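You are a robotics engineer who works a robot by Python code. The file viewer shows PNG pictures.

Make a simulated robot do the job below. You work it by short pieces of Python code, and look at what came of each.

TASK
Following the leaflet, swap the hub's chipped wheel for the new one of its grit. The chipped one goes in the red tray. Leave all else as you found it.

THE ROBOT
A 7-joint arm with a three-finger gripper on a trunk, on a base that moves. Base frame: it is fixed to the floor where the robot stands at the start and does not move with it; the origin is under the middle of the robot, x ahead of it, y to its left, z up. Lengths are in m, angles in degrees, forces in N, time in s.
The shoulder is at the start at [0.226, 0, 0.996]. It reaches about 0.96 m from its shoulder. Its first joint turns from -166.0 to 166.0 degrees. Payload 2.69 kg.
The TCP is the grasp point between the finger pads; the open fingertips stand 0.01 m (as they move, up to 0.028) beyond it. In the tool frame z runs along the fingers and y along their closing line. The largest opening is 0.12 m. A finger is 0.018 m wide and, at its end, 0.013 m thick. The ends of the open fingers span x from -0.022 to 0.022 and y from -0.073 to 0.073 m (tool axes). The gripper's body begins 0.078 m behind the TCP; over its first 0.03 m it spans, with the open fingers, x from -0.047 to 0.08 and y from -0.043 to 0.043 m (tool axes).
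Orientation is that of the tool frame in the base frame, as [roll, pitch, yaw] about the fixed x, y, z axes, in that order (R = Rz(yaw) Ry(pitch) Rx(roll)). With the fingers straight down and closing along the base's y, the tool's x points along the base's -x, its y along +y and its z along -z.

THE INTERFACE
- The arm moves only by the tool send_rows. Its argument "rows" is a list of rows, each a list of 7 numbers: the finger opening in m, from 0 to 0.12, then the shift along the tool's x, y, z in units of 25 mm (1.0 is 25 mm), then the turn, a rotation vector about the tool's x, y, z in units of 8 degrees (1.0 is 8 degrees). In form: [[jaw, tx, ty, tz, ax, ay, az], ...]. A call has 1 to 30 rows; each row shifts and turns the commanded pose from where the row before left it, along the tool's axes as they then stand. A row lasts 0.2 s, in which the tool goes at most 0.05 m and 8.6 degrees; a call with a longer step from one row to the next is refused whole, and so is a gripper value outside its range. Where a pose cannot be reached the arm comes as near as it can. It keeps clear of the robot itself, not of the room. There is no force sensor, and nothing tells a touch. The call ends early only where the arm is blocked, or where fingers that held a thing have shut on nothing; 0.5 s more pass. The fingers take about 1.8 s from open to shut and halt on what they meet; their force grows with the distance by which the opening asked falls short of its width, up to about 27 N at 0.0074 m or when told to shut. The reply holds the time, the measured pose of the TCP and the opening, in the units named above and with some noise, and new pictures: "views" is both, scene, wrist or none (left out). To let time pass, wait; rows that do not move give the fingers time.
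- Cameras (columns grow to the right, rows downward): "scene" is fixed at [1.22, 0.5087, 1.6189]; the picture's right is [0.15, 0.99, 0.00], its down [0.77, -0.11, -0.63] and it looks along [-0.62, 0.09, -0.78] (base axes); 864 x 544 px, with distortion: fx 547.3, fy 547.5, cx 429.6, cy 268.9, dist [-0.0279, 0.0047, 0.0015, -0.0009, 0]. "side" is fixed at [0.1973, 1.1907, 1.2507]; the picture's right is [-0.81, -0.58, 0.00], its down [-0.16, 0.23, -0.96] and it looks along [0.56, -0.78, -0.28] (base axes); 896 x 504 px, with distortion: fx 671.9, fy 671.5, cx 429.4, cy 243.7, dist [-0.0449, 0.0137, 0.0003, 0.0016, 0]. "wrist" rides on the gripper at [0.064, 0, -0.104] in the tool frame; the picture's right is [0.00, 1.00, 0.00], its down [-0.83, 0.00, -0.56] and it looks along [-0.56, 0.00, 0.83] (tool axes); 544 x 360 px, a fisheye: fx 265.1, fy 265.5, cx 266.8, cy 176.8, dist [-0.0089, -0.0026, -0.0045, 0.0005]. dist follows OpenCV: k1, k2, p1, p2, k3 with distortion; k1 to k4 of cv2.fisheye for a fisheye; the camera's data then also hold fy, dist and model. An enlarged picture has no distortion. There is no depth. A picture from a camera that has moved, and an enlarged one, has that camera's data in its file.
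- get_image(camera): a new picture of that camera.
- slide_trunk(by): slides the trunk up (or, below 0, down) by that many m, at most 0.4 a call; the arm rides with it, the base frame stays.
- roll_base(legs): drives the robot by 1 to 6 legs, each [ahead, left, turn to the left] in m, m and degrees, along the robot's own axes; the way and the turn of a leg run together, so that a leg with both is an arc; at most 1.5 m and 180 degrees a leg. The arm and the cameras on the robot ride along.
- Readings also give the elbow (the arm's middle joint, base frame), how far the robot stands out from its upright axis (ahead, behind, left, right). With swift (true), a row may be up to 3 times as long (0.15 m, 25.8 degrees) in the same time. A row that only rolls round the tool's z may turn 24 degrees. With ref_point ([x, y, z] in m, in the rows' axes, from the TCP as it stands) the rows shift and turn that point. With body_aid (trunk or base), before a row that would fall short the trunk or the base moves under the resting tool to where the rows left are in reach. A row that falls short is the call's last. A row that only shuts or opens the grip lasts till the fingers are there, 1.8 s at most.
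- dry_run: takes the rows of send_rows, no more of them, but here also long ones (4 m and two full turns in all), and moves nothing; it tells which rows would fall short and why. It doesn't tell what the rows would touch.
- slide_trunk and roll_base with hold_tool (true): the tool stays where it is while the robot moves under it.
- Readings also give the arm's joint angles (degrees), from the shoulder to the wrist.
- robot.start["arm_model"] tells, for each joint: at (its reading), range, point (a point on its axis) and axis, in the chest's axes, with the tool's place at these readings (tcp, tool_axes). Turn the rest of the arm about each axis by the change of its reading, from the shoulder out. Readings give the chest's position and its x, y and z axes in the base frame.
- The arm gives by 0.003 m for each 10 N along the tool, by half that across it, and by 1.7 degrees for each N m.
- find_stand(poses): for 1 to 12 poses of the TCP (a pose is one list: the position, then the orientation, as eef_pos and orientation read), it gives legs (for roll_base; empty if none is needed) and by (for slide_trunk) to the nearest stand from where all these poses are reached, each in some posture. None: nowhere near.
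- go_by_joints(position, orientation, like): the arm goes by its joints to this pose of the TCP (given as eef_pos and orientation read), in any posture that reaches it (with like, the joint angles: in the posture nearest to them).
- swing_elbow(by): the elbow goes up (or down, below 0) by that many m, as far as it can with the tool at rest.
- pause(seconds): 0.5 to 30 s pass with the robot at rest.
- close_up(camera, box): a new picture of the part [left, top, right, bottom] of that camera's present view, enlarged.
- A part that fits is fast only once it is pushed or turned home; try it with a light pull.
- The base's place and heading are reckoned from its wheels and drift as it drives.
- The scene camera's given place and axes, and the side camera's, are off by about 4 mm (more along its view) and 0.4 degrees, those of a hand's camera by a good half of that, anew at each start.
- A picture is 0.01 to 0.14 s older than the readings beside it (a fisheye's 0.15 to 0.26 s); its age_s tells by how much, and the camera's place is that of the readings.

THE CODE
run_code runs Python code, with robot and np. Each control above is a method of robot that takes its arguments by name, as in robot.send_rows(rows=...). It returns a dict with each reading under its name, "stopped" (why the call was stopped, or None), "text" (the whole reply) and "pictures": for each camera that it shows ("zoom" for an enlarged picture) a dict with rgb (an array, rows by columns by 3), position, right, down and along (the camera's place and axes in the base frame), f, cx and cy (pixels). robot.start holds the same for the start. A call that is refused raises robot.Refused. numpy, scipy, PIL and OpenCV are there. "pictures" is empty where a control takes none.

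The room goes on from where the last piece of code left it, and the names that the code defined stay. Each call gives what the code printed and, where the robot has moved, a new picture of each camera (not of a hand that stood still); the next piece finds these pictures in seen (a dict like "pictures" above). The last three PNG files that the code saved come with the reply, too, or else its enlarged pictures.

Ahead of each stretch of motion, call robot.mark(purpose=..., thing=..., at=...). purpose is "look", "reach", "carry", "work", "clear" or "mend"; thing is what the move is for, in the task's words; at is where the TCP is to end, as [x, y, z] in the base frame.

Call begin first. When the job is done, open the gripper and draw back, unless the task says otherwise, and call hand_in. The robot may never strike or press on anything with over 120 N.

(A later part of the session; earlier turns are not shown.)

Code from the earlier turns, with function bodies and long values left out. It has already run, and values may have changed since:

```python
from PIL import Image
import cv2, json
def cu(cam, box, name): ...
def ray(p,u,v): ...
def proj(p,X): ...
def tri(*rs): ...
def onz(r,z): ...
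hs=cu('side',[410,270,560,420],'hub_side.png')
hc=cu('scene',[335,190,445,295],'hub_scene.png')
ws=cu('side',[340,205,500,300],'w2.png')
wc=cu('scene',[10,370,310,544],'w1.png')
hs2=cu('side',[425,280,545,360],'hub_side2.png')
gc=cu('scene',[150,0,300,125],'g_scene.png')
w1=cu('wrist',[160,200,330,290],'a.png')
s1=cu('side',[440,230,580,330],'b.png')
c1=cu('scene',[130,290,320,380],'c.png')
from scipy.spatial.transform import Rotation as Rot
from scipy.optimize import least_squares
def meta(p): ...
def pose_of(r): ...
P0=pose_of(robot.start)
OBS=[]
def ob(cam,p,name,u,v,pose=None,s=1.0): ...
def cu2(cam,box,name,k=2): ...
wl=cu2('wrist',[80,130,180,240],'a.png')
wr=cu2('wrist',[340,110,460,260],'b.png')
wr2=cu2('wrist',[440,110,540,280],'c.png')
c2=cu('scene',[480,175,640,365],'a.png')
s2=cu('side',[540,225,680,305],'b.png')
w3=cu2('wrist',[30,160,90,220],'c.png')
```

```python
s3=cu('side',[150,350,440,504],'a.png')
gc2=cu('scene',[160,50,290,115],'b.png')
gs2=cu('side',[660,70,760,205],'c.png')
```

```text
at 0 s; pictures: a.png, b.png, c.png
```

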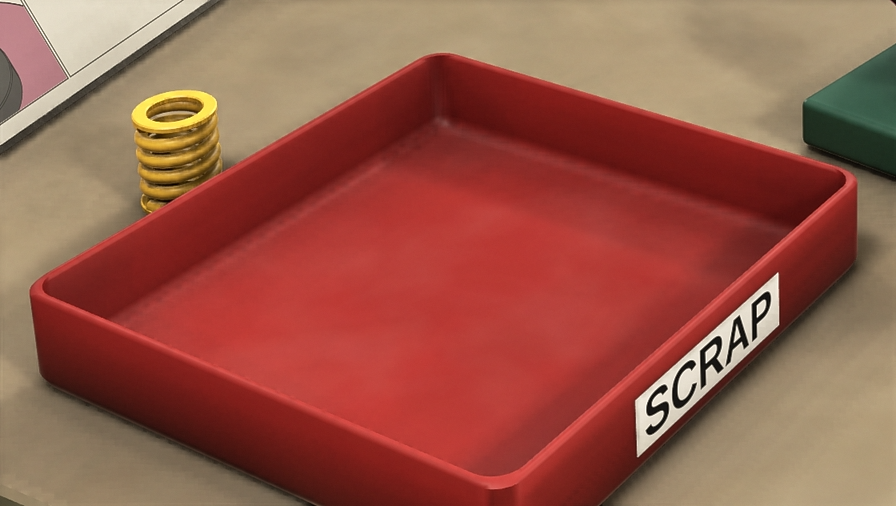

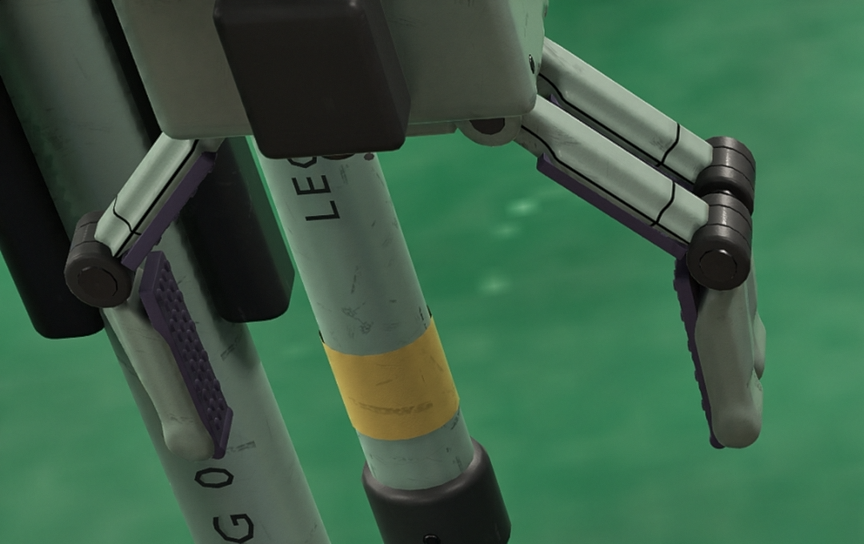

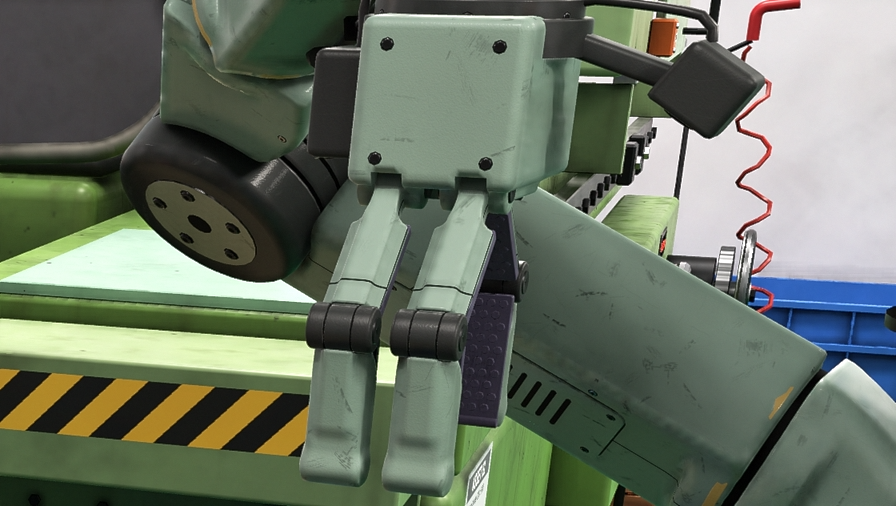

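```python
ob('scene',c2,'Tc+',394,42); ob('wrist',wr2,'Tc+',872,67,pose=P0,s=1.5)
ob('side',s2,'Tc-',731,142); ob('wrist',w3,'Tc-',322,512,pose=P0,s=3)
ob('scene',c2,'spring',423.5,468); ob('side',s3,'spring',174.5,110); ob('wrist',wr2,'spring',567,368,pose=P0,s=1.5)
ob('scene',c1,'matc',762,153,s=2); ob('wrist',w1,'matc',456,207,pose=P0,s=1.5)
TP0=dict(zb=(-0.028,.01),zt=(0.010,.0005),hy=(.07,.01),hz=(-.035,.01),hx=(.0105,.001),bx=(.018,.01),by=(.035,.01),bz1=(-.12,.02),bz2=(-.085,.02),pw=(.009,.0003),py=(.060,.0004))
def toolpt(n,t):
    a=n.split(':')
    if a[1]=='pad':  # T:pad:xc:sx:end
        xc=float(a[2]); return np.array([xc+int(a[3])*t['pw'], -t['py'] if xc==0 else t['py'], t['zt'] if a[4]=='t' else t['zb']])
    if a[1]=='h':
        xc=float(a[2]); return np.array([xc+int(a[3])*t['hx'], -t['hy'] if xc==0 else t['hy'], t['hz']])
    if a[1]=='b':
        return np.array([int(a[2])*t['bx'],int(a[3])*t['by'],t['bz'+a[4]]])
for n,uv in [('0:1:t',(805,192)),('0:-1:t',(873,432)),('0:1:b',(355,662)),('0:-1:b',(488,938))]: ob('wrist',wl,'T:pad:'+n,*uv,pose=P0,s=6)
for n,uv in [('.013:1:t',(358,140)),('.013:-1:t',(296,340)),('.013:1:b',(722,460)),('.013:-1:b',(608,695)),('-.013:1:t',(277,414)),('-.013:-1:t',(228,575)),('-.013:1:b',(560,795)),('-.013:-1:b',(472,967))]: ob('wrist',wr,'T:pad:'+n,*uv,pose=P0,s=5)
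ob('wrist',w3,'T:h:0:1',912,636,pose=P0,s=8); ob('wrist',wr,'T:h:.013:1',1002,474,pose=P0,s=10)
for n,uv in [('pad:0:1:b',(162,252)),('pad:0:-1:b',(152,291)),('pad:0:1:t',(233,410)),('pad:0:-1:t',(225,457)),('h:0:-1',(95,279)),('h:-.013:-1',(718,268))]: ob('scene',gc2,'T:'+n,*uv,pose=P0,s=2)
for n,uv in [('pad:0:1:t',(498,427)),('pad:0:1:b',(510,295))]: ob('side',gs2,'T:'+n,*uv,pose=P0,s=2.5)
for n,uv in [('b:-1:1:1',(387,44)),('b:1:1:1',(500,47)),('b:-1:1:2',(375,158)),('b:1:1:2',(486,163))]: ob('side',gs2,'T:'+n,*uv,pose=P0,s=1.5)
for n,uv in [('b:-1:1:1',(470,126)),('b:1:1:1',(478,78)),('b:-1:1:2',(498,225)),('b:1:1:2',(505,177))]: ob('scene',gc,'T:'+n,*uv,pose=P0,s=2)
CAL={c:np.zeros(6) for c in ['scene','side','wrist']}
def fix(cam,p,cal=None):
    c=(cal or CAL)[cam]
    M=np.stack([p['right'],p['down'],p['along']],1)
    q=dict(p); q['position']=np.array(p['position'])+M@c[:3]
    M2=M@Rot.from_rotvec(c[3:]).as_matrix()
    q['right'],q['down'],q['along']=M2.T
    return q
EQZ=[('LWn','LWf'),('LWn','LEn'),('LEn','LEf'),('pink','white'),('Tc+','Tc-'),('matc','LWn')]
EQXY=[]
def BA(verbose=True):
    global CAL,PT,TP
    names=sorted({o['name'] for o in OBS if not o['name'].startswith('T:')})
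    X0=[tri(*[ray(o['p'],*o['uv']) for o in OBS if o['name']==n])[0] for n in names]
    tk=list(TP0)
    x0=np.concatenate([np.zeros(18),[TP0[k][0] for k in tk],np.ravel(X0)])
    sig=np.array([.004,.004,.007]+[np.radians(.4)]*3); sig=np.concatenate([sig,sig,sig*.55])*0.75
    def un(x):
        return dict(scene=x[:6],side=x[6:12],wrist=x[12:18]),dict(zip(tk,x[18:18+len(tk)])),dict(zip(names,x[18+len(tk):].reshape(-1,3)))
    def res(x):
        cal,t,pt=un(x); r=[]
        for o in OBS:
            X=o['pose'][0]+o['pose'][1]@toolpt(o['name'],t) if o['name'].startswith('T:') else pt[o['name']]
            r+=list((proj(fix(o['cam'],o['p'],cal),X)[0]-o['uv'])/o['s'])
        r+=list(x[:18]/sig)+[(t[k]-TP0[k][0])/TP0[k][1] for k in tk]
        r+=[(pt[a][2]-pt[b][2])/.0004 for a,b in EQZ]
        for a,b in EQXY: r+=list((pt[a][:2]-pt[b][:2])/.0003)
        return np.array(r)
    s=least_squares(res,x0,x_scale=1e-3,loss='soft_l1')
    CAL,TP,PT=un(s.x)
    cov=np.linalg.inv(s.jac.T@s.jac); sd=un(np.sqrt(np.diag(cov)))
    if verbose:
        for c in CAL: print(c,CAL[c][:3]*1e3,np.degrees(CAL[c][3:]),'sd',sd[0][c][:3]*1e3)
        print({k:round(v,4) for k,v in TP.items()})
        for n in names: print(n,PT[n],sd[2][n]*1e3)
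        r=res(s.x)[:2*len(OBS)].reshape(-1,2)
        print('rms',np.sqrt((r**2).mean()))
        for o,e in zip(OBS,r):
            if np.abs(e).max()>1.8: print('  big',o['cam'],o['name'],e)
BA()
print(P0[1].T@(wl['position']-P0[0]), P0[1].T@np.stack([wl['right'],wl['down'],wl['along']],1), robot.start['orientation'])
```

```text
scene [2.5519 1.2712 3.427 ] [-0.2641  0.1592 -0.3026] sd [2.7732 2.6338 3.8044]
side [ 1.8849 -2.3078  1.5357] [-0.1156  0.1002 -0.1583] sd [2.0694 1.4152 3.46  ]
wrist [ 0.8885  0.0049 -2.2835] [ 0.1155  0.2497 -0.0057] sd [0.379  0.4595 0.9262]
{'zb': np.float64(-0.0373), 'zt': np.float64(0.0101), 'hy': np.float64(0.0732), 'hz': np.float64(-0.0406), 'hx': np.float64(0.0099), 'bx': np.float64(0.017), 'by': np.float64(0.0421), 'bz1': np.float64(-0.1273), 'bz2': np.float64(-0.0914), 'pw': np.float64(0.0088), 'py': np.float64(0.0608)}
LEf [0.7361 0.1276 0.8588] [1.5692 1.2127 1.3379]
LEn [0.7234 0.1252 0.8588] [1.528  1.2088 1.3253]
LWf [0.7202 0.2098 0.8586] [1.4987 0.9905 1.3155]
LWn [0.7077 0.2077 0.8586] [1.4597 0.9845 1.3081]
Tc+ [0.4387 0.8721 0.8494] [1.692  2.635  1.4852]
Tc- [ 0.5954 -0.1883  0.8494] [1.5864 3.4976 1.4787]
matc [0.6715 0.3714 0.8584] [1.8349 1.0891 1.399 ]
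nut0 [0.5805 0.5337 0.9698] [1.0743 1.1423 1.0101]
pink [0.9262 0.1    0.9018] [2.2315 1.5103 1.485 ]
spring [0.8058 0.7769 0.8859] [2.0819 2.1893 1.5678]
white [0.8865 0.3061 0.9018] [2.0687 1.1161 1.4634]
rms 0.8253865475546035
  big wrist matc [0.6442 2.015 ]
  big wrist T:pad:0:-1:b [2.0073 1.8987]
  big wrist T:pad:.013:-1:t [ 1.9075 -1.5984]
  big scene T:pad:0:1:b [ 1.4225 -2.0912]
  big scene T:pad:0:1:t [-1.8082  3.0504]
  big scene T:pad:0:-1:t [-2.1724  0.1656]
  big scene T:h:0:-1 [0.5503 1.9223]
[ 0.0643 -0.0007 -0.1041] [[ 0.0053 -0.8313 -0.5559]
 [ 1.      0.004   0.0037]
 [-0.0007 -0.5559  0.8313]] [-179.9, 0.0, -180.0]
at 0 s; pictures: none, as the robot has not moved
```

```python
def circ(c,r,z,n=120):
    t=np.linspace(0,2*np.pi,n); return np.stack([c[0]+r*np.cos(t),c[1]+r*np.sin(t),np.full(n,z)],1)
def overlay(cam,p,curves,name,col=(0,255,255)):
    im=p['rgb'].copy(); q=fix(cam,p)
    for c in curves:
        for u,v in proj(q,c):
            if abs(u)<5000 and abs(v)<5000: cv2.circle(im,(int(round(u*16)),int(round(v*16))),14,col,-1,cv2.LINE_AA,4)
    Image.fromarray(im).save(name)
H=PT['nut0'][:2].copy()
def rz(cam,p,c,ul,ur,vside,vfront):
    q=fix(cam,p)
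    o=q['position']; 
    def dist(u,v):
        d=ray(q,u,v)[1]; n=np.array([-d[1],d[0]]);n/=np.linalg.norm(n); return (np.array(c)-o[:2])@n
    r=abs(dist(ul,vside)-dist(ur,vside))/2
    d=ray(q,(ul+ur)/2,vfront)[1]; L=np.linalg.norm(np.array(c)-o[:2])-r
    return round(2*r,4), round(o[2]+d[2]*L/np.linalg.norm(d[:2]),4)
for n,a in [('nut top',(330,574,85,126)),('nut bot',(332,571,150,191)),('washer top',(355,544,172,203)),('washer bot',(355,543,192,226)),('boss top',(350,548,198,232)),('boss bot',(350,548,215,250)),('fl top',(297,600,228,283)),('fl bot',(297,598,272,329)),('wheel top',(123,775,285,412)),('wheel bot',(122,771,365,503))]:
    print(n,rz('side',hs2,H,*a))
print('mark',onz(ray(fix('side',hs2),574,246),.942)[:2]-H, onz(ray(fix('side',hs2),540,238),.942)[:2]-H)
print('pink',rz('side',ws,PT['pink'][:2],434,764,124,167),rz('side',ws,PT['pink'][:2],434,763,172,218),rz('side',ws,PT['pink'][:2],520,676,235,256))
q=fix('scene',c2);qs=fix('side',s3)
for a,b in [((147,178),(852,174)),((430,128),(500,486)),((557,362),(34,289)),((238,431),(440,54))]:
    print('tray',tri(ray(q,*a),ray(qs,*b)))
print('tray floor',onz(ray(qs,441,121),.853))
hc2=cu('scene',[345,195,425,270],'x.png')
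cs=[circ(H,.018,.970),circ(H,.0225,.942),circ(H,.05,.934)]
overlay('side',hs2,cs,'a.png');overlay('scene',hc2,cs,'b.png')
l=cu('side',[30,220,100,285],'c.png')
```

```text
nut top (np.float64(0.0461), np.float64(0.9697))
nut bot (np.float64(0.0454), np.float64(0.9566))
washer top (np.float64(0.036), np.float64(0.9523))
washer bot (np.float64(0.0358), np.float64(0.9477))
boss top (np.float64(0.0378), np.float64(0.9469))
boss bot (np.float64(0.0378), np.float64(0.9432))
fl top (np.float64(0.0579), np.float64(0.9408))
fl bot (np.float64(0.0577), np.float64(0.9316))
wheel top (np.float64(0.1247), np.float64(0.9303))
wheel bot (np.float64(0.1249), np.float64(0.9125))
mark [-0.0263 -0.0018] [-0.0191 -0.0015]
pink (np.float64(0.1251), np.float64(0.9018)) (np.float64(0.1252), np.float64(0.8825)) (np.float64(0.0597), np.float64(0.8579))
tray (array([0.5742, 0.6659, 0.8851]), [np.float64(0.00035728300043044476), np.float64(0.0003572830004303995)])
tray (array([0.5556, 0.8566, 0.8834]), [np.float64(0.0001308578389697643), np.float64(0.0001308578389697918)])
tray (array([0.7461, 0.8747, 0.8831]), [np.float64(0.00010856324471465879), np.float64(0.00010856324471454326)])
tray (array([0.7655, 0.6823, 0.8824]), [np.float64(0.0005703976895301899), np.float64(0.0005703976895298302)])
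tray floor [0.7659 0.6829 0.853 ]
at 0 s; pictures: a.png, b.png, c.png
```

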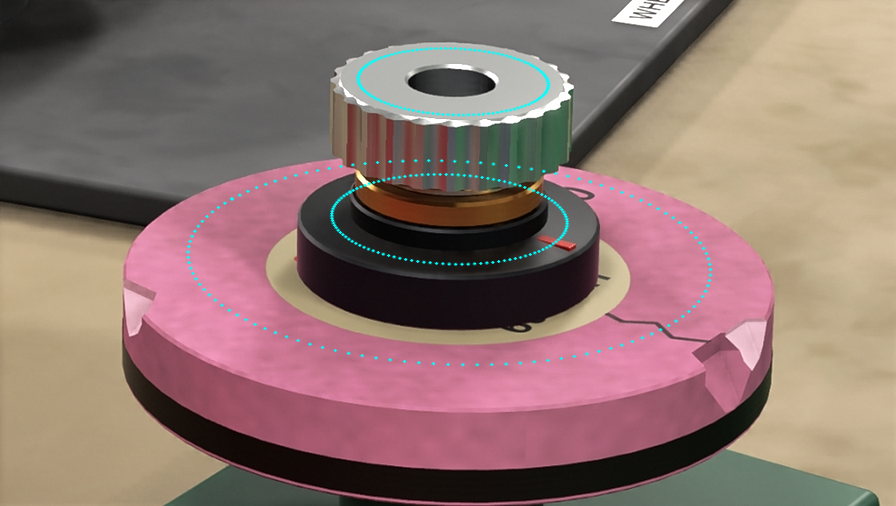

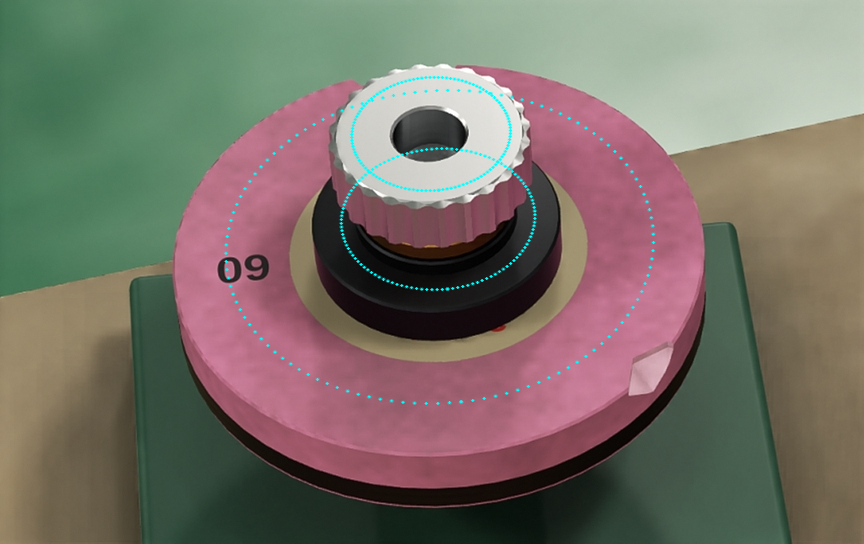

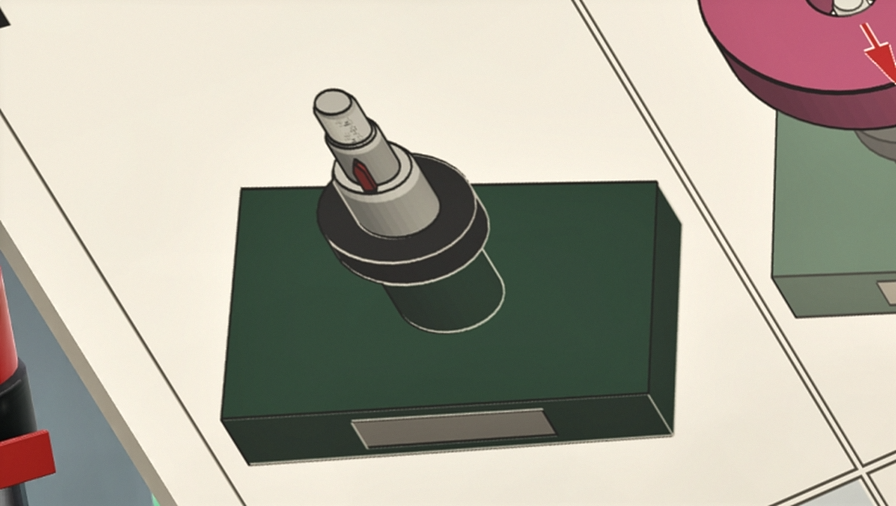

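```python
from scipy.spatial.transform import Slerp
r=robot.get_image(camera='wrist'); print(r.keys(), r['text'], r['pictures']['wrist']['position'])
def Rdown(yaw):  # yaw = azimuth of tool x
    a=np.radians(yaw); x=np.array([np.cos(a),np.sin(a),0]); z=np.array([0,0,-1.]); return np.stack([x,np.cross(z,x),z],1)
def Rside(az,tilt,up):  # up=+1: tool y (two fingers) on top
    a=np.radians(az);t=np.radians(tilt)
    z=np.array([np.cos(a)*np.cos(t),np.sin(a)*np.cos(t),-np.sin(t)]); y=up*np.array([np.cos(a)*np.sin(t),np.sin(a)*np.sin(t),np.cos(t)])
    return np.stack([np.cross(y,z),y,z],1)
def rows_from(start,poses):
    p,R=start; out=[]
    for q,S,j in poses:
        out.append([float(j)]+list(map(float,R.T@(q-p)/.025))+list(map(float,np.degrees(Rot.from_matrix(R.T@S).as_rotvec())/8)))
        p,R=q,S
    return out
def eul(R): return list(map(float,Rot.from_matrix(R).as_euler('xyz',degrees=True)))
CMD=(P0[0].copy(),Rdown(180))
above=np.array([H[0],H[1],1.05])
for yaw in [180,90,20]:
    d=robot.dry_run(rows=rows_from(CMD,[(above,Rdown(yaw),.07)])); print(yaw,d)
```

```text
dict_keys(['stopped', 'text', 'taken', 'pictures']) taken [0.334  0.2989 1.1929]
180 {'stopped': None, 'text': 'every row is in reach', 'every row is in reach': '', 'pictures': {}}
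90 {'stopped': None, 'text': 'every row is in reach', 'every row is in reach': '', 'pictures': {}}
20 {'stopped': None, 'text': 'every row is in reach', 'every row is in reach': '', 'pictures': {}}
at 0 s; pictures: scene, wrist, side
```

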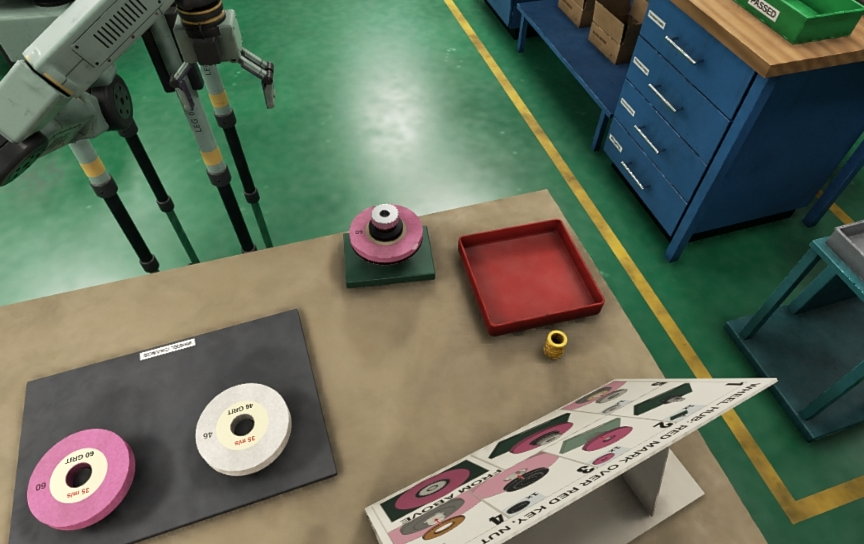

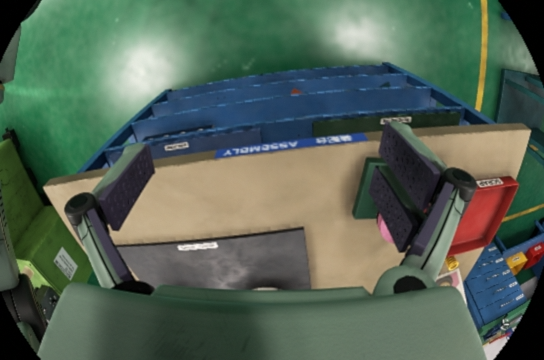

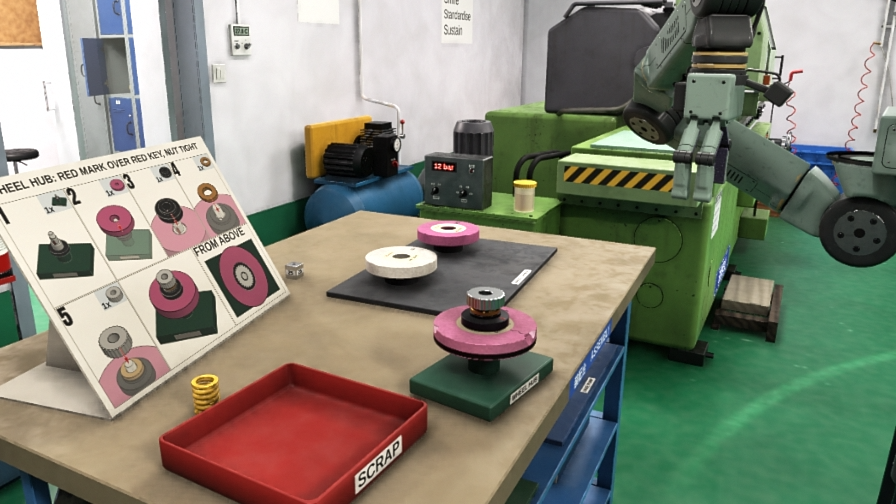

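```python
AM=robot.start['arm_model']; QA=np.array(AM['at']); QR=np.array(AM['range'])
CH=np.array(robot.start['chest position'])
def fk(q,ch=None):
    ch=CH if ch is None else ch
    R=np.eye(3);t=np.zeros(3);pts=[]
    for i in range(7):
        a=np.array(AM['axis'][i]);a/=np.linalg.norm(a);p=np.array(AM['point'][i])
        pts.append(R@p+t+ch)
        Ri=Rot.from_rotvec(a*np.radians(q[i]-QA[i])).as_matrix()
        t=t+R@(p-Ri@p);R=R@Ri
    return R@np.array(AM['tcp'])+t+ch, R@np.array(AM['tool_axes']).T, np.array(pts)
def ik(p,R,q0,ch=None):
    def f(q):
        a,B,_=fk(q,ch); return np.concatenate([(a-p)*1000,np.degrees(Rot.from_matrix(R.T@B).as_rotvec())*5,(q-q0)*.02])
    s=least_squares(f,np.clip(q0,QR[:,0]+.01,QR[:,1]-.01),bounds=(QR[:,0],QR[:,1])); return s.x,np.abs(s.fun[:6]).max()
q=QA.copy()
for s in np.linspace(0,1,8):
    q,e=ik(P0[0]*(1-s)+s*np.array([*H,.985]),Rdown(180),q)
print(q,e,fk(q)[2][3])
g=np.array([*H,.985])
for y0 in [0,-20,-40]:
    ps=[((P0[0]+above)/2,Rdown((180+y0)/2),.07),(above,Rdown(y0),.07),(g,Rdown(y0),.07)]+[(g,Rdown(y0+20*i),.07) for i in range(1,22)]
    print(y0,robot.dry_run(rows=rows_from(CMD,ps))['text'])
for up in [1,-1]:
  for az in [15,35,55]:
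    R=Rside(az,0,up); p=np.array([*H,.921])-R[:,2]*.062
    R2=Rside(5,8,up); p2=np.array([*PT['pink'][:2],.9])-R2[:,2]*.062
    ps=[(p-R[:,2]*.06,R,.05),(p,R,.05),(p+[0,0,.07],R,.05),(p2+[0,0,.1],R2,.05),(p2,R2,.05)]
    print(up,az,robot.dry_run(rows=rows_from(CMD,ps))['text'])
```

```text
[-29.5786 106.5012 -79.6754  51.389  -83.0664 108.1506 -96.4211] 0.0032869403968627253 [0.5075 0.199  1.1041]
0 would fall short: row 16, 17, 18, 19, 20, 21, 22, 23, 24 (row 16: joint 7 at its end (1 is at the shoulder); short by 0.0 m and 3.0 degrees; another posture of the arm reaches the last pose; with body_aid the robot looks for a place from which the rows are in reach)
-20 would fall short: row 17, 18, 19, 20, 21, 22, 23, 24 (row 17: joint 7 at its end (1 is at the shoulder); short by 0.0 m and 3.0 degrees; another posture of the arm reaches the last pose; with body_aid the robot looks for a place from which the rows are in reach)
-40 would fall short: row 18, 19, 20, 21, 22, 23, 24 (row 18: joint 7 at its end (1 is at the shoulder); short by 0.0 m and 3.0 degrees; another posture of the arm reaches the last pose; with body_aid the robot looks for a place from which the rows are in reach)
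1 15 would fall short: row 5 (row 5: joint 2, 5 at its end (1 is at the shoulder); short by 0.085 m and 0.0 degrees; another posture of the arm reaches the last pose; with body_aid the robot looks for a place from which the rows are in reach)
1 35 would fall short: row 5 (row 5: joint 5 at its end (1 is at the shoulder); short by 0.089 m and 0.0 degrees; another posture of the arm reaches the last pose; with body_aid the robot looks for a place from which the rows are in reach)
1 55 would fall short: row 1, 2, 3, 4, 5 (row 1: joint 4 at its end (1 is at the shoulder); short by 0.078 m and 31.0 degrees; another posture of the arm reaches the last pose; with body_aid the robot looks for a place from which the rows are in reach)
-1 15 would fall short: row 1, 2, 3, 4, 5 (row 1: joint 2, 6 at its end (1 is at the shoulder); short by 0.214 m and 103.0 degrees; another posture of the arm reaches the last pose; with body_aid the robot looks for a place from which the rows are in reach)
-1 35 would fall short: row 1, 5 (row 1: joint 2, 6 at its end (1 is at the shoulder); short by 0.174 m and 101.0 degrees; another posture of the arm reaches the last pose; with body_aid the robot looks for a place from which the rows are in reach)
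-1 55 would fall short: row 1, 2, 3, 4, 5 (row 1: joint 2, 4, 5 at its end (1 is at the shoulder); short by 0.029 m and 18.0 degrees; another posture of the arm reaches the last pose; with body_aid the robot looks for a place from which the rows are in reach)
at 0 s; pictures: scene, wrist, side
```

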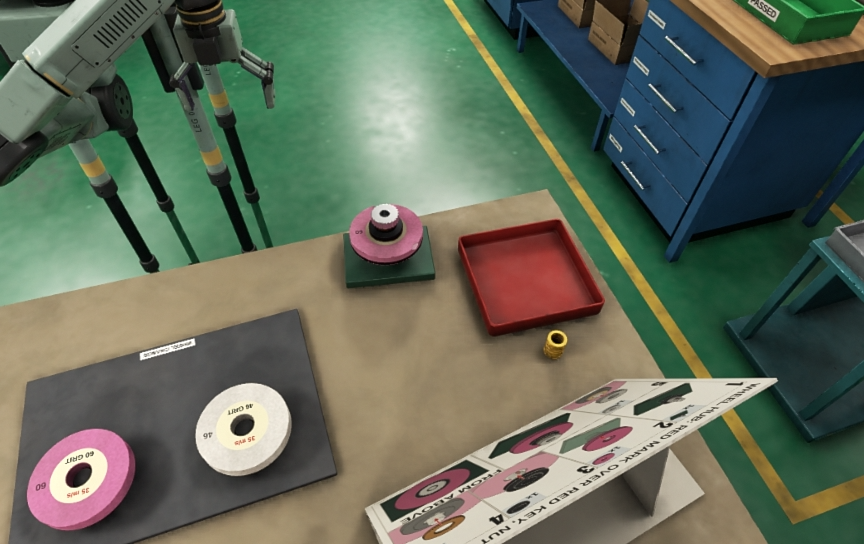

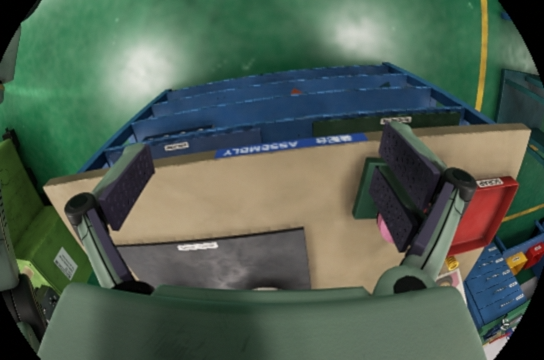

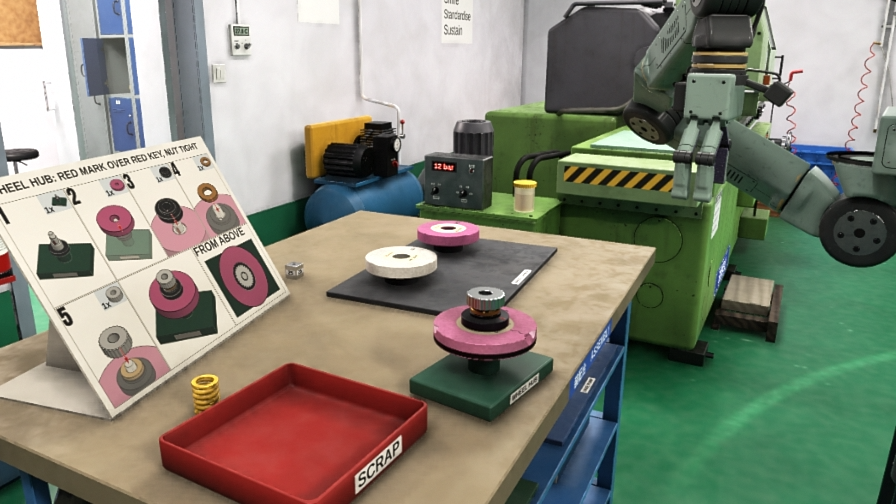

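```python
JAW=.12; LOG=[]
def send(poses,views='none',**kw):
    global CMD,JAW,LAST,MP
    for i in range(0,len(poses),30):
        ch=poses[i:i+30]
        r=robot.send_rows(rows=rows_from(CMD,ch),**kw)
        CMD=(np.array(ch[-1][0]),ch[-1][1]);JAW=ch[-1][2];LAST=r;MP=pose_of(r)
        LOG.append((CMD,r['text']))
        if r['stopped']: print('STOPPED',r['text']); raise RuntimeError('stopped')
    print('t',r['time_s'],'pos',MP[0],'err mm',(MP[0]-CMD[0])*1e3,'rot err',np.degrees(Rot.from_matrix(MP[1]@CMD[1].T).as_rotvec()).round(2),'open',r['opening'],'q',r['joint angles'],'elbow',r['elbow'],'chest',r['chest position'])
    return r
def mark(purpose,thing,at): robot.mark(purpose=purpose,thing=thing,at=[round(float(v),4) for v in at])
def sm(s): s=np.clip(s,0,1); return s*s*(3-2*s)
tgt=np.array([*H,1.025])
ps=[]
for i in range(1,31):
    s=i/30
    p=P0[0]+(tgt-P0[0])*np.array([sm(s*1.1),sm(s*1.1),sm(s)**1.5])
    ps.append((p,Rdown(180-250*s),.12+(.066-.12)*min(1,s*30/12)))
print(robot.dry_run(rows=rows_from(CMD,ps))['text'])
mark('reach','nut',tgt)
r=send(ps); YAW=-70
print(r['text'])
w4=cu2('wrist',[190,120,350,280],'a.png')
s4=cu('side',[420,150,560,330],'b.png')
c4=cu('scene',[320,110,450,250],'c.png')
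```

```text
every row is in reach
t 6.5 pos [0.5796 0.5335 1.0257] err mm [-0.8554 -0.2234  0.7   ] rot err [-0.18 -0.38  0.1 ] open 0.066 q [-32.9, 119.2, -102.1, 44.6, -61.2, 102.7, 147.4] elbow [0.4752, 0.2023, 1.1653] chest [0.1259, -0.0007, 0.9957]
time_s: 6.5
eef_pos: [0.5796, 0.5335, 1.0257]
orientation: [-179.7, -0.3, -69.9]
opening: 0.066
joint angles: [-32.9, 119.2, -102.1, 44.6, -61.2, 102.7, 147.4]
elbow: [0.4752, 0.2023, 1.1653]
joints allow a turn about the tool's z of: [20.0, -320.0]
trunk travel left (down, up): [-0.573, 0.04]
robot x, y, heading: [0.0019, -0.0017, 0.1]
stands out: [0.632, 0.306, 0.584, 0.306]
chest position: [0.1259, -0.0007, 0.9957]
chest axes: [[1.0, 0.0, 0.0001], [0.0, 1.0, 0.0001], [-0.0001, -0.0001, 1.0]]
at 6 s; pictures: scene, wrist, side, a.png, b.png, c.png
```

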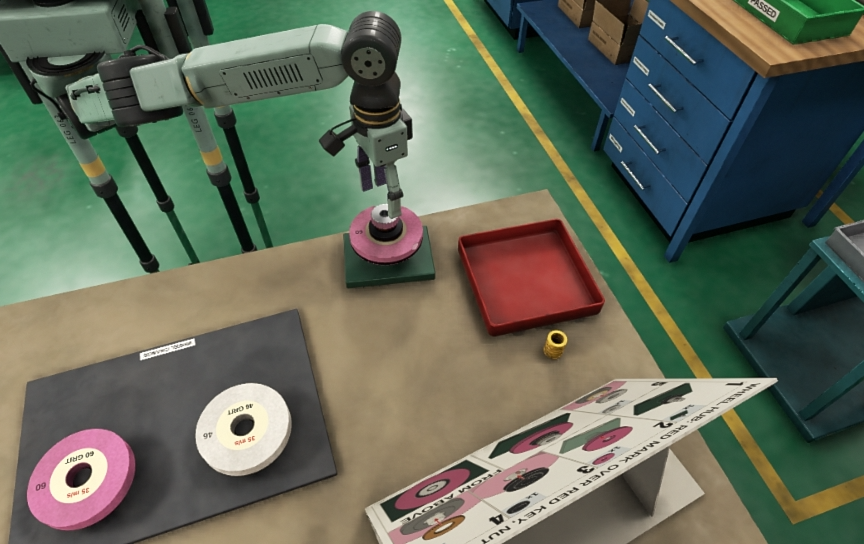

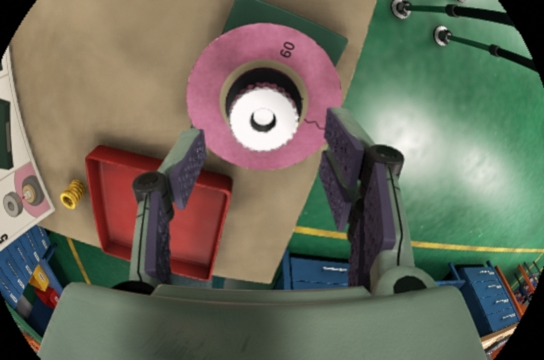

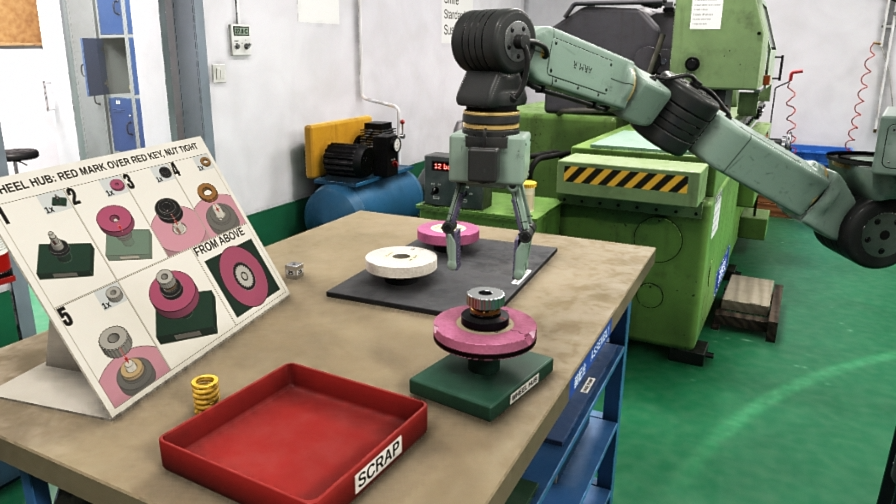

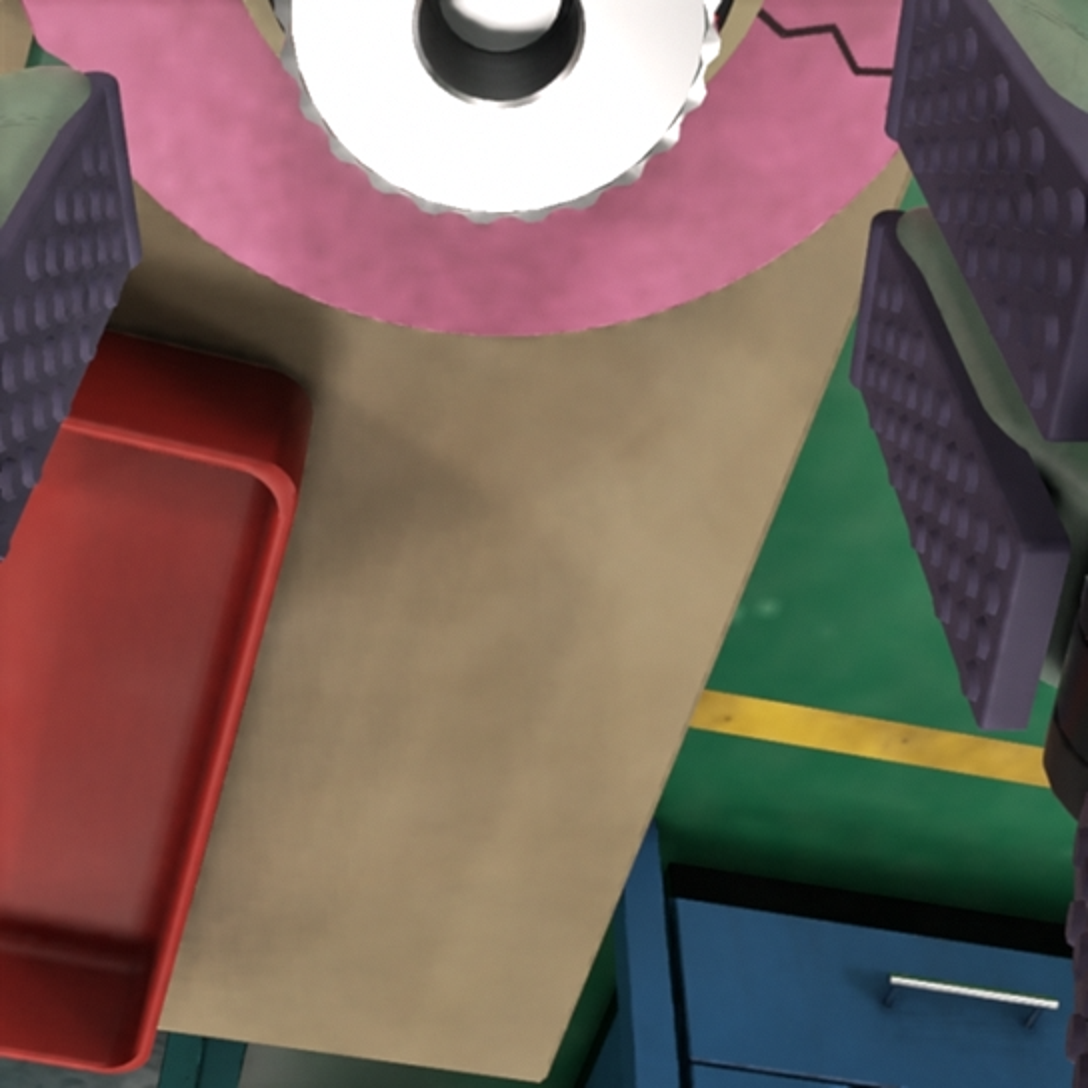

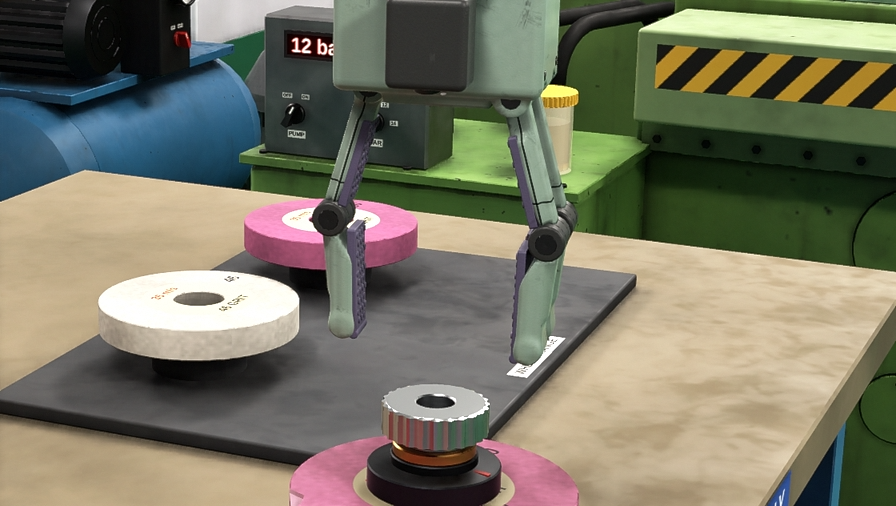

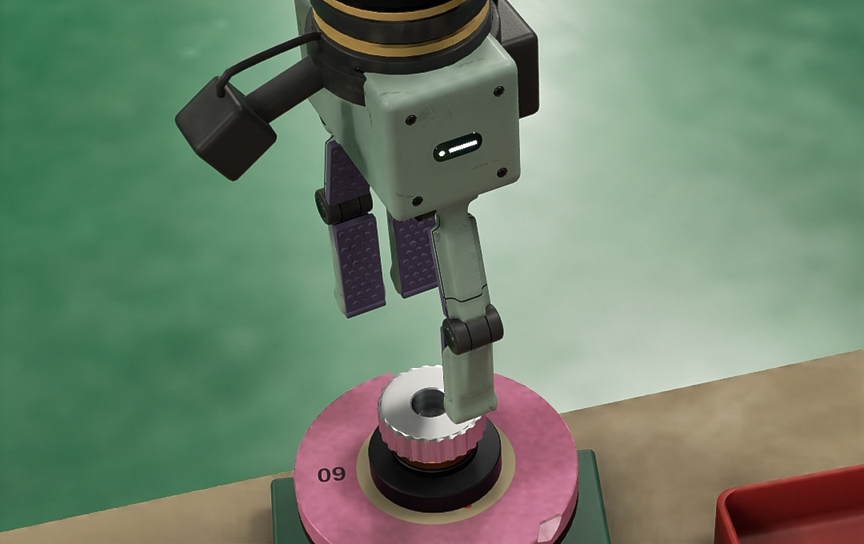

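```python
P1=MP
w5=cu2('wrist',[180,15,350,180],'a.png')
w6=cu2('wrist',[45,165,105,225],'b.png')
s5=cu('side',[435,200,545,310],'c.png')
```

```text
at 6 s; pictures: a.png, b.png, c.png
```

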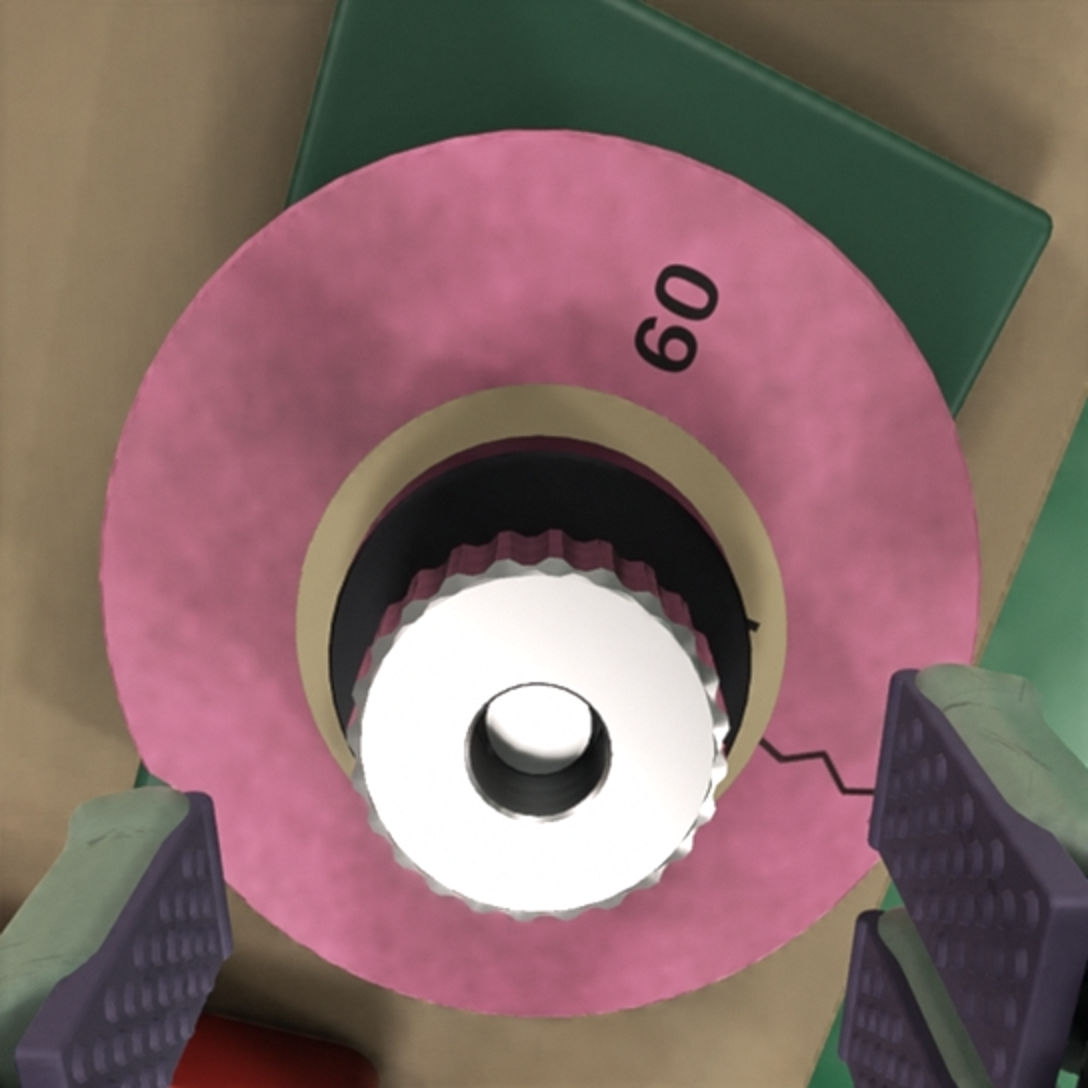

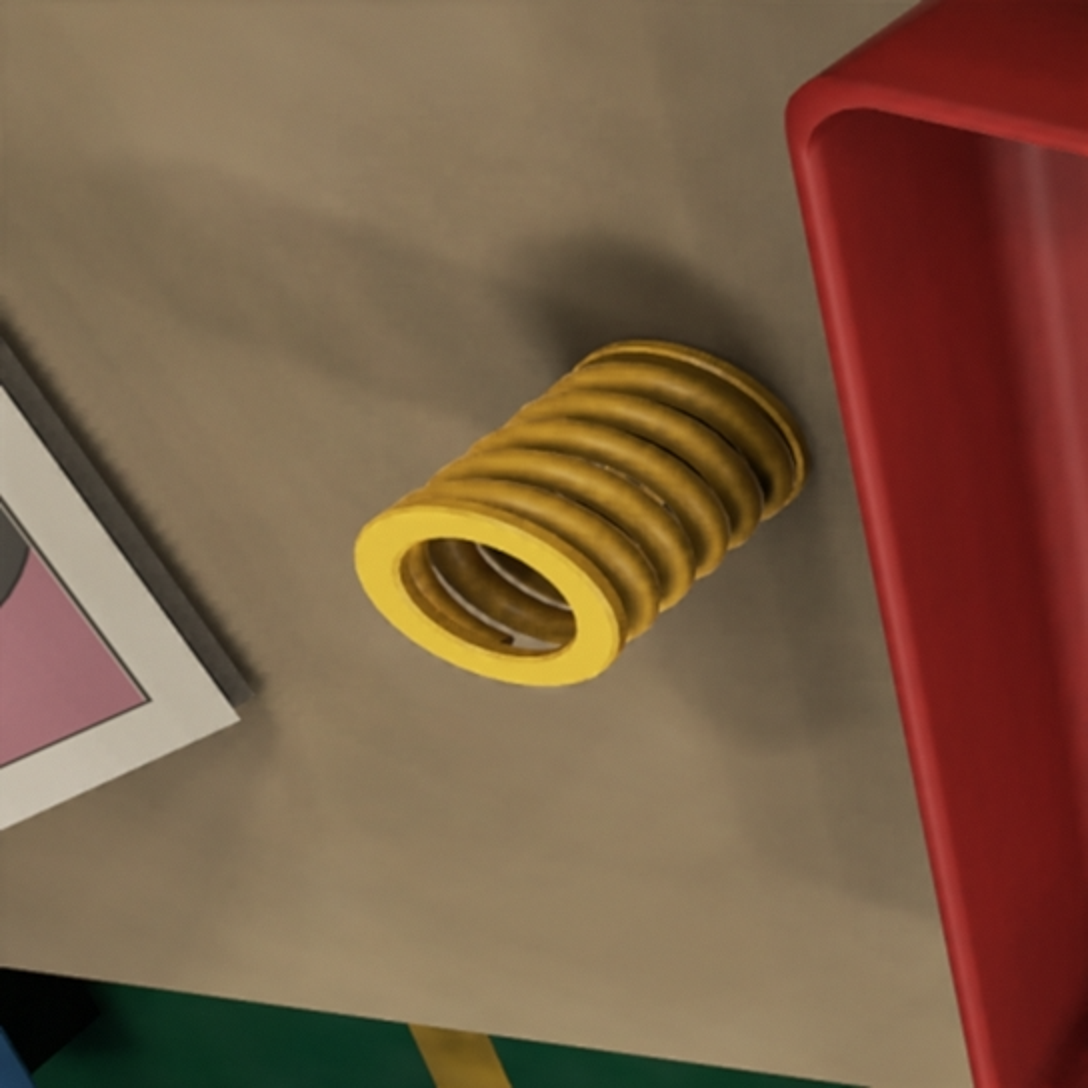

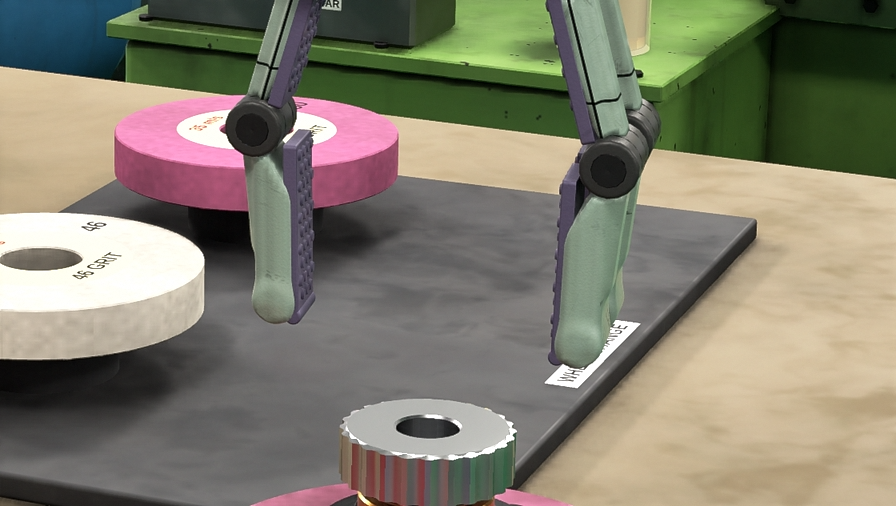

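```python
TP0.update(y0=(.028,.01),dm=(.018,.0006))
def dzo(o,t):
    a=t['hy']-t['y0']; L=(a*a+t['dm']**2)/(2*t['dm'])
    b=a-(.12-o)/2
    return np.sqrt(L*L-b*b)-np.sqrt(L*L-a*a)
_tp=toolpt
def toolpt(n,t):
    if '@' in n:
        n,o=n.split('@');o=float(o); X=_tp(n,t); X[1]-=np.sign(X[1])*(.12-o)/2; X[2]+=dzo(o,t); return X
    return _tp(n,t)
ob('wrist',w5,'nut0',538.5,753,pose=P1,s=2); ob('wrist',w6,'spring',489,594,pose=P1,s=5); ob('wrist',w4,'Tc+',540,1082,pose=P1,s=4)
ob('side',hs2,'nut0',452,80);ob('scene',hc2,'nut0',429.5,133)
for n,uv in [('0:1:t',(212,793)),('0:-1:t',(234,952)),('.013:1:t',(892,670)),('.013:-1:t',(867,843)),('-.013:1:t',(855,912)),('-.013:-1:t',(836,1057))]: ob('wrist',w5,'T:pad:'+n+'@.066',*uv,pose=P1,s=5)
ob('side',s5,'T:h:0:-1@.066',252,129,pose=P1,s=1.5);ob('side',s5,'T:h:-.013:-1@.066',607.5,172,pose=P1,s=1.5)
for n,uv in [('0:1:t',(316,300)),('0:-1:t',(299,324)),('-.013:-1:t',(548,364))]: ob('side',s5,'T:pad:'+n+'@.066',*uv,pose=P1,s=2)
for n,uv in [('b:1:-1:1',(410.5,120)),('b:-1:-1:1',(499,91)),('b:1:-1:2',(417.5,201.5)),('b:-1:-1:2',(501.5,172.5))]: ob('scene',c4,'T:'+n,*uv,pose=P1,s=2)
for n,uv in [('.013:1:t',(347,318)),('.013:-1:t',(386,305)),('-.013:1:t',(403,298))]: ob('scene',c4,'T:pad:'+n+'@.066',*uv,pose=P1,s=2)
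BA()
print([(o,round(TP['zt']+dzo(o,TP),4)) for o in [.02,.036,.046,.058,.066,.08]])
q=fix('wrist',w5)
print('spindle top',tri(ray(q,540,722),(np.array([*PT['nut0'][:2],0]),np.array([0,0,1.]))))
```

```text
scene [ 0.2003 -0.5761  6.2436] [-0.3172  0.2433 -0.2959] sd [1.6512 1.6905 1.3719]
side [ 3.3432 -4.0372  5.4558] [-0.0979  0.0619  0.0893] sd [1.1847 1.2622 1.0218]
wrist [ 0.5366 -0.7448 -1.3702] [-0.1233  0.3486 -0.0234] sd [0.3008 0.3974 0.6018]
{'zb': np.float64(-0.0369), 'zt': np.float64(0.0101), 'hy': np.float64(0.0728), 'hz': np.float64(-0.0402), 'hx': np.float64(0.01), 'bx': np.float64(0.0169), 'by': np.float64(0.0421), 'bz1': np.float64(-0.1269), 'bz2': np.float64(-0.0911), 'pw': np.float64(0.0089), 'py': np.float64(0.0601), 'y0': np.float64(0.0249), 'dm': np.float64(0.0179)}
LEf [0.7356 0.129  0.8609] [0.6497 0.8006 0.8972]
LEn [0.723  0.1266 0.8609] [0.6496 0.7958 0.8828]
LWf [0.7198 0.2108 0.8607] [0.5883 0.6737 0.8689]
LWn [0.7074 0.2086 0.8607] [0.5972 0.6821 0.8619]
Tc+ [0.4394 0.8706 0.8504] [1.3025 1.2022 1.2489]
Tc- [ 0.5955 -0.1852  0.8504] [1.2094 2.4525 1.2412]
matc [0.6714 0.3715 0.8605] [1.3787 0.8277 1.0024]
nut0 [0.5808 0.5328 0.9717] [0.2468 0.2513 0.7132]
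pink [0.9246 0.1015 0.9044] [0.7888 1.0501 1.0296]
spring [0.8065 0.7742 0.889 ] [0.9033 0.7787 1.093 ]
white [0.8854 0.3064 0.9044] [0.6767 0.7348 0.9883]
rms 1.201535535563498
  big wrist matc [0.6053 2.3787]
  big wrist T:pad:0:1:b [3.0056 1.3901]
  big wrist T:pad:0:-1:b [4.1017 2.8689]
  big wrist T:pad:.013:-1:b [-2.3003  1.3179]
  big wrist T:pad:-.013:1:b [-2.1733  0.4036]
  big wrist T:pad:-.013:-1:b [-2.3894  1.8982]
  big scene T:pad:0:1:b [ 2.1071 -1.8594]
  big scene T:pad:0:-1:b [ 2.1415 -0.6281]
  big scene T:pad:0:1:t [-1.4071  2.7539]
  big scene T:h:0:-1 [0.2753 2.5524]
  big wrist spring [1.8922 7.1258]
  big wrist Tc+ [5.1507 0.5916]
  big wrist T:pad:.013:1:t@.066 [ 1.1029 -2.2553]
[(0.02, np.float64(0.028)), (0.036, np.float64(0.0278)), (0.046, np.float64(0.0272)), (0.058, np.float64(0.026)), (0.066, np.float64(0.025)), (0.08, np.float64(0.0225))]
spindle top (array([0.5807, 0.5327, 0.9616]), [np.float64(0.00013771871249963763), np.float64(0.00013771871249986932)])
at 6 s; pictures: none, as the robot has not moved
```

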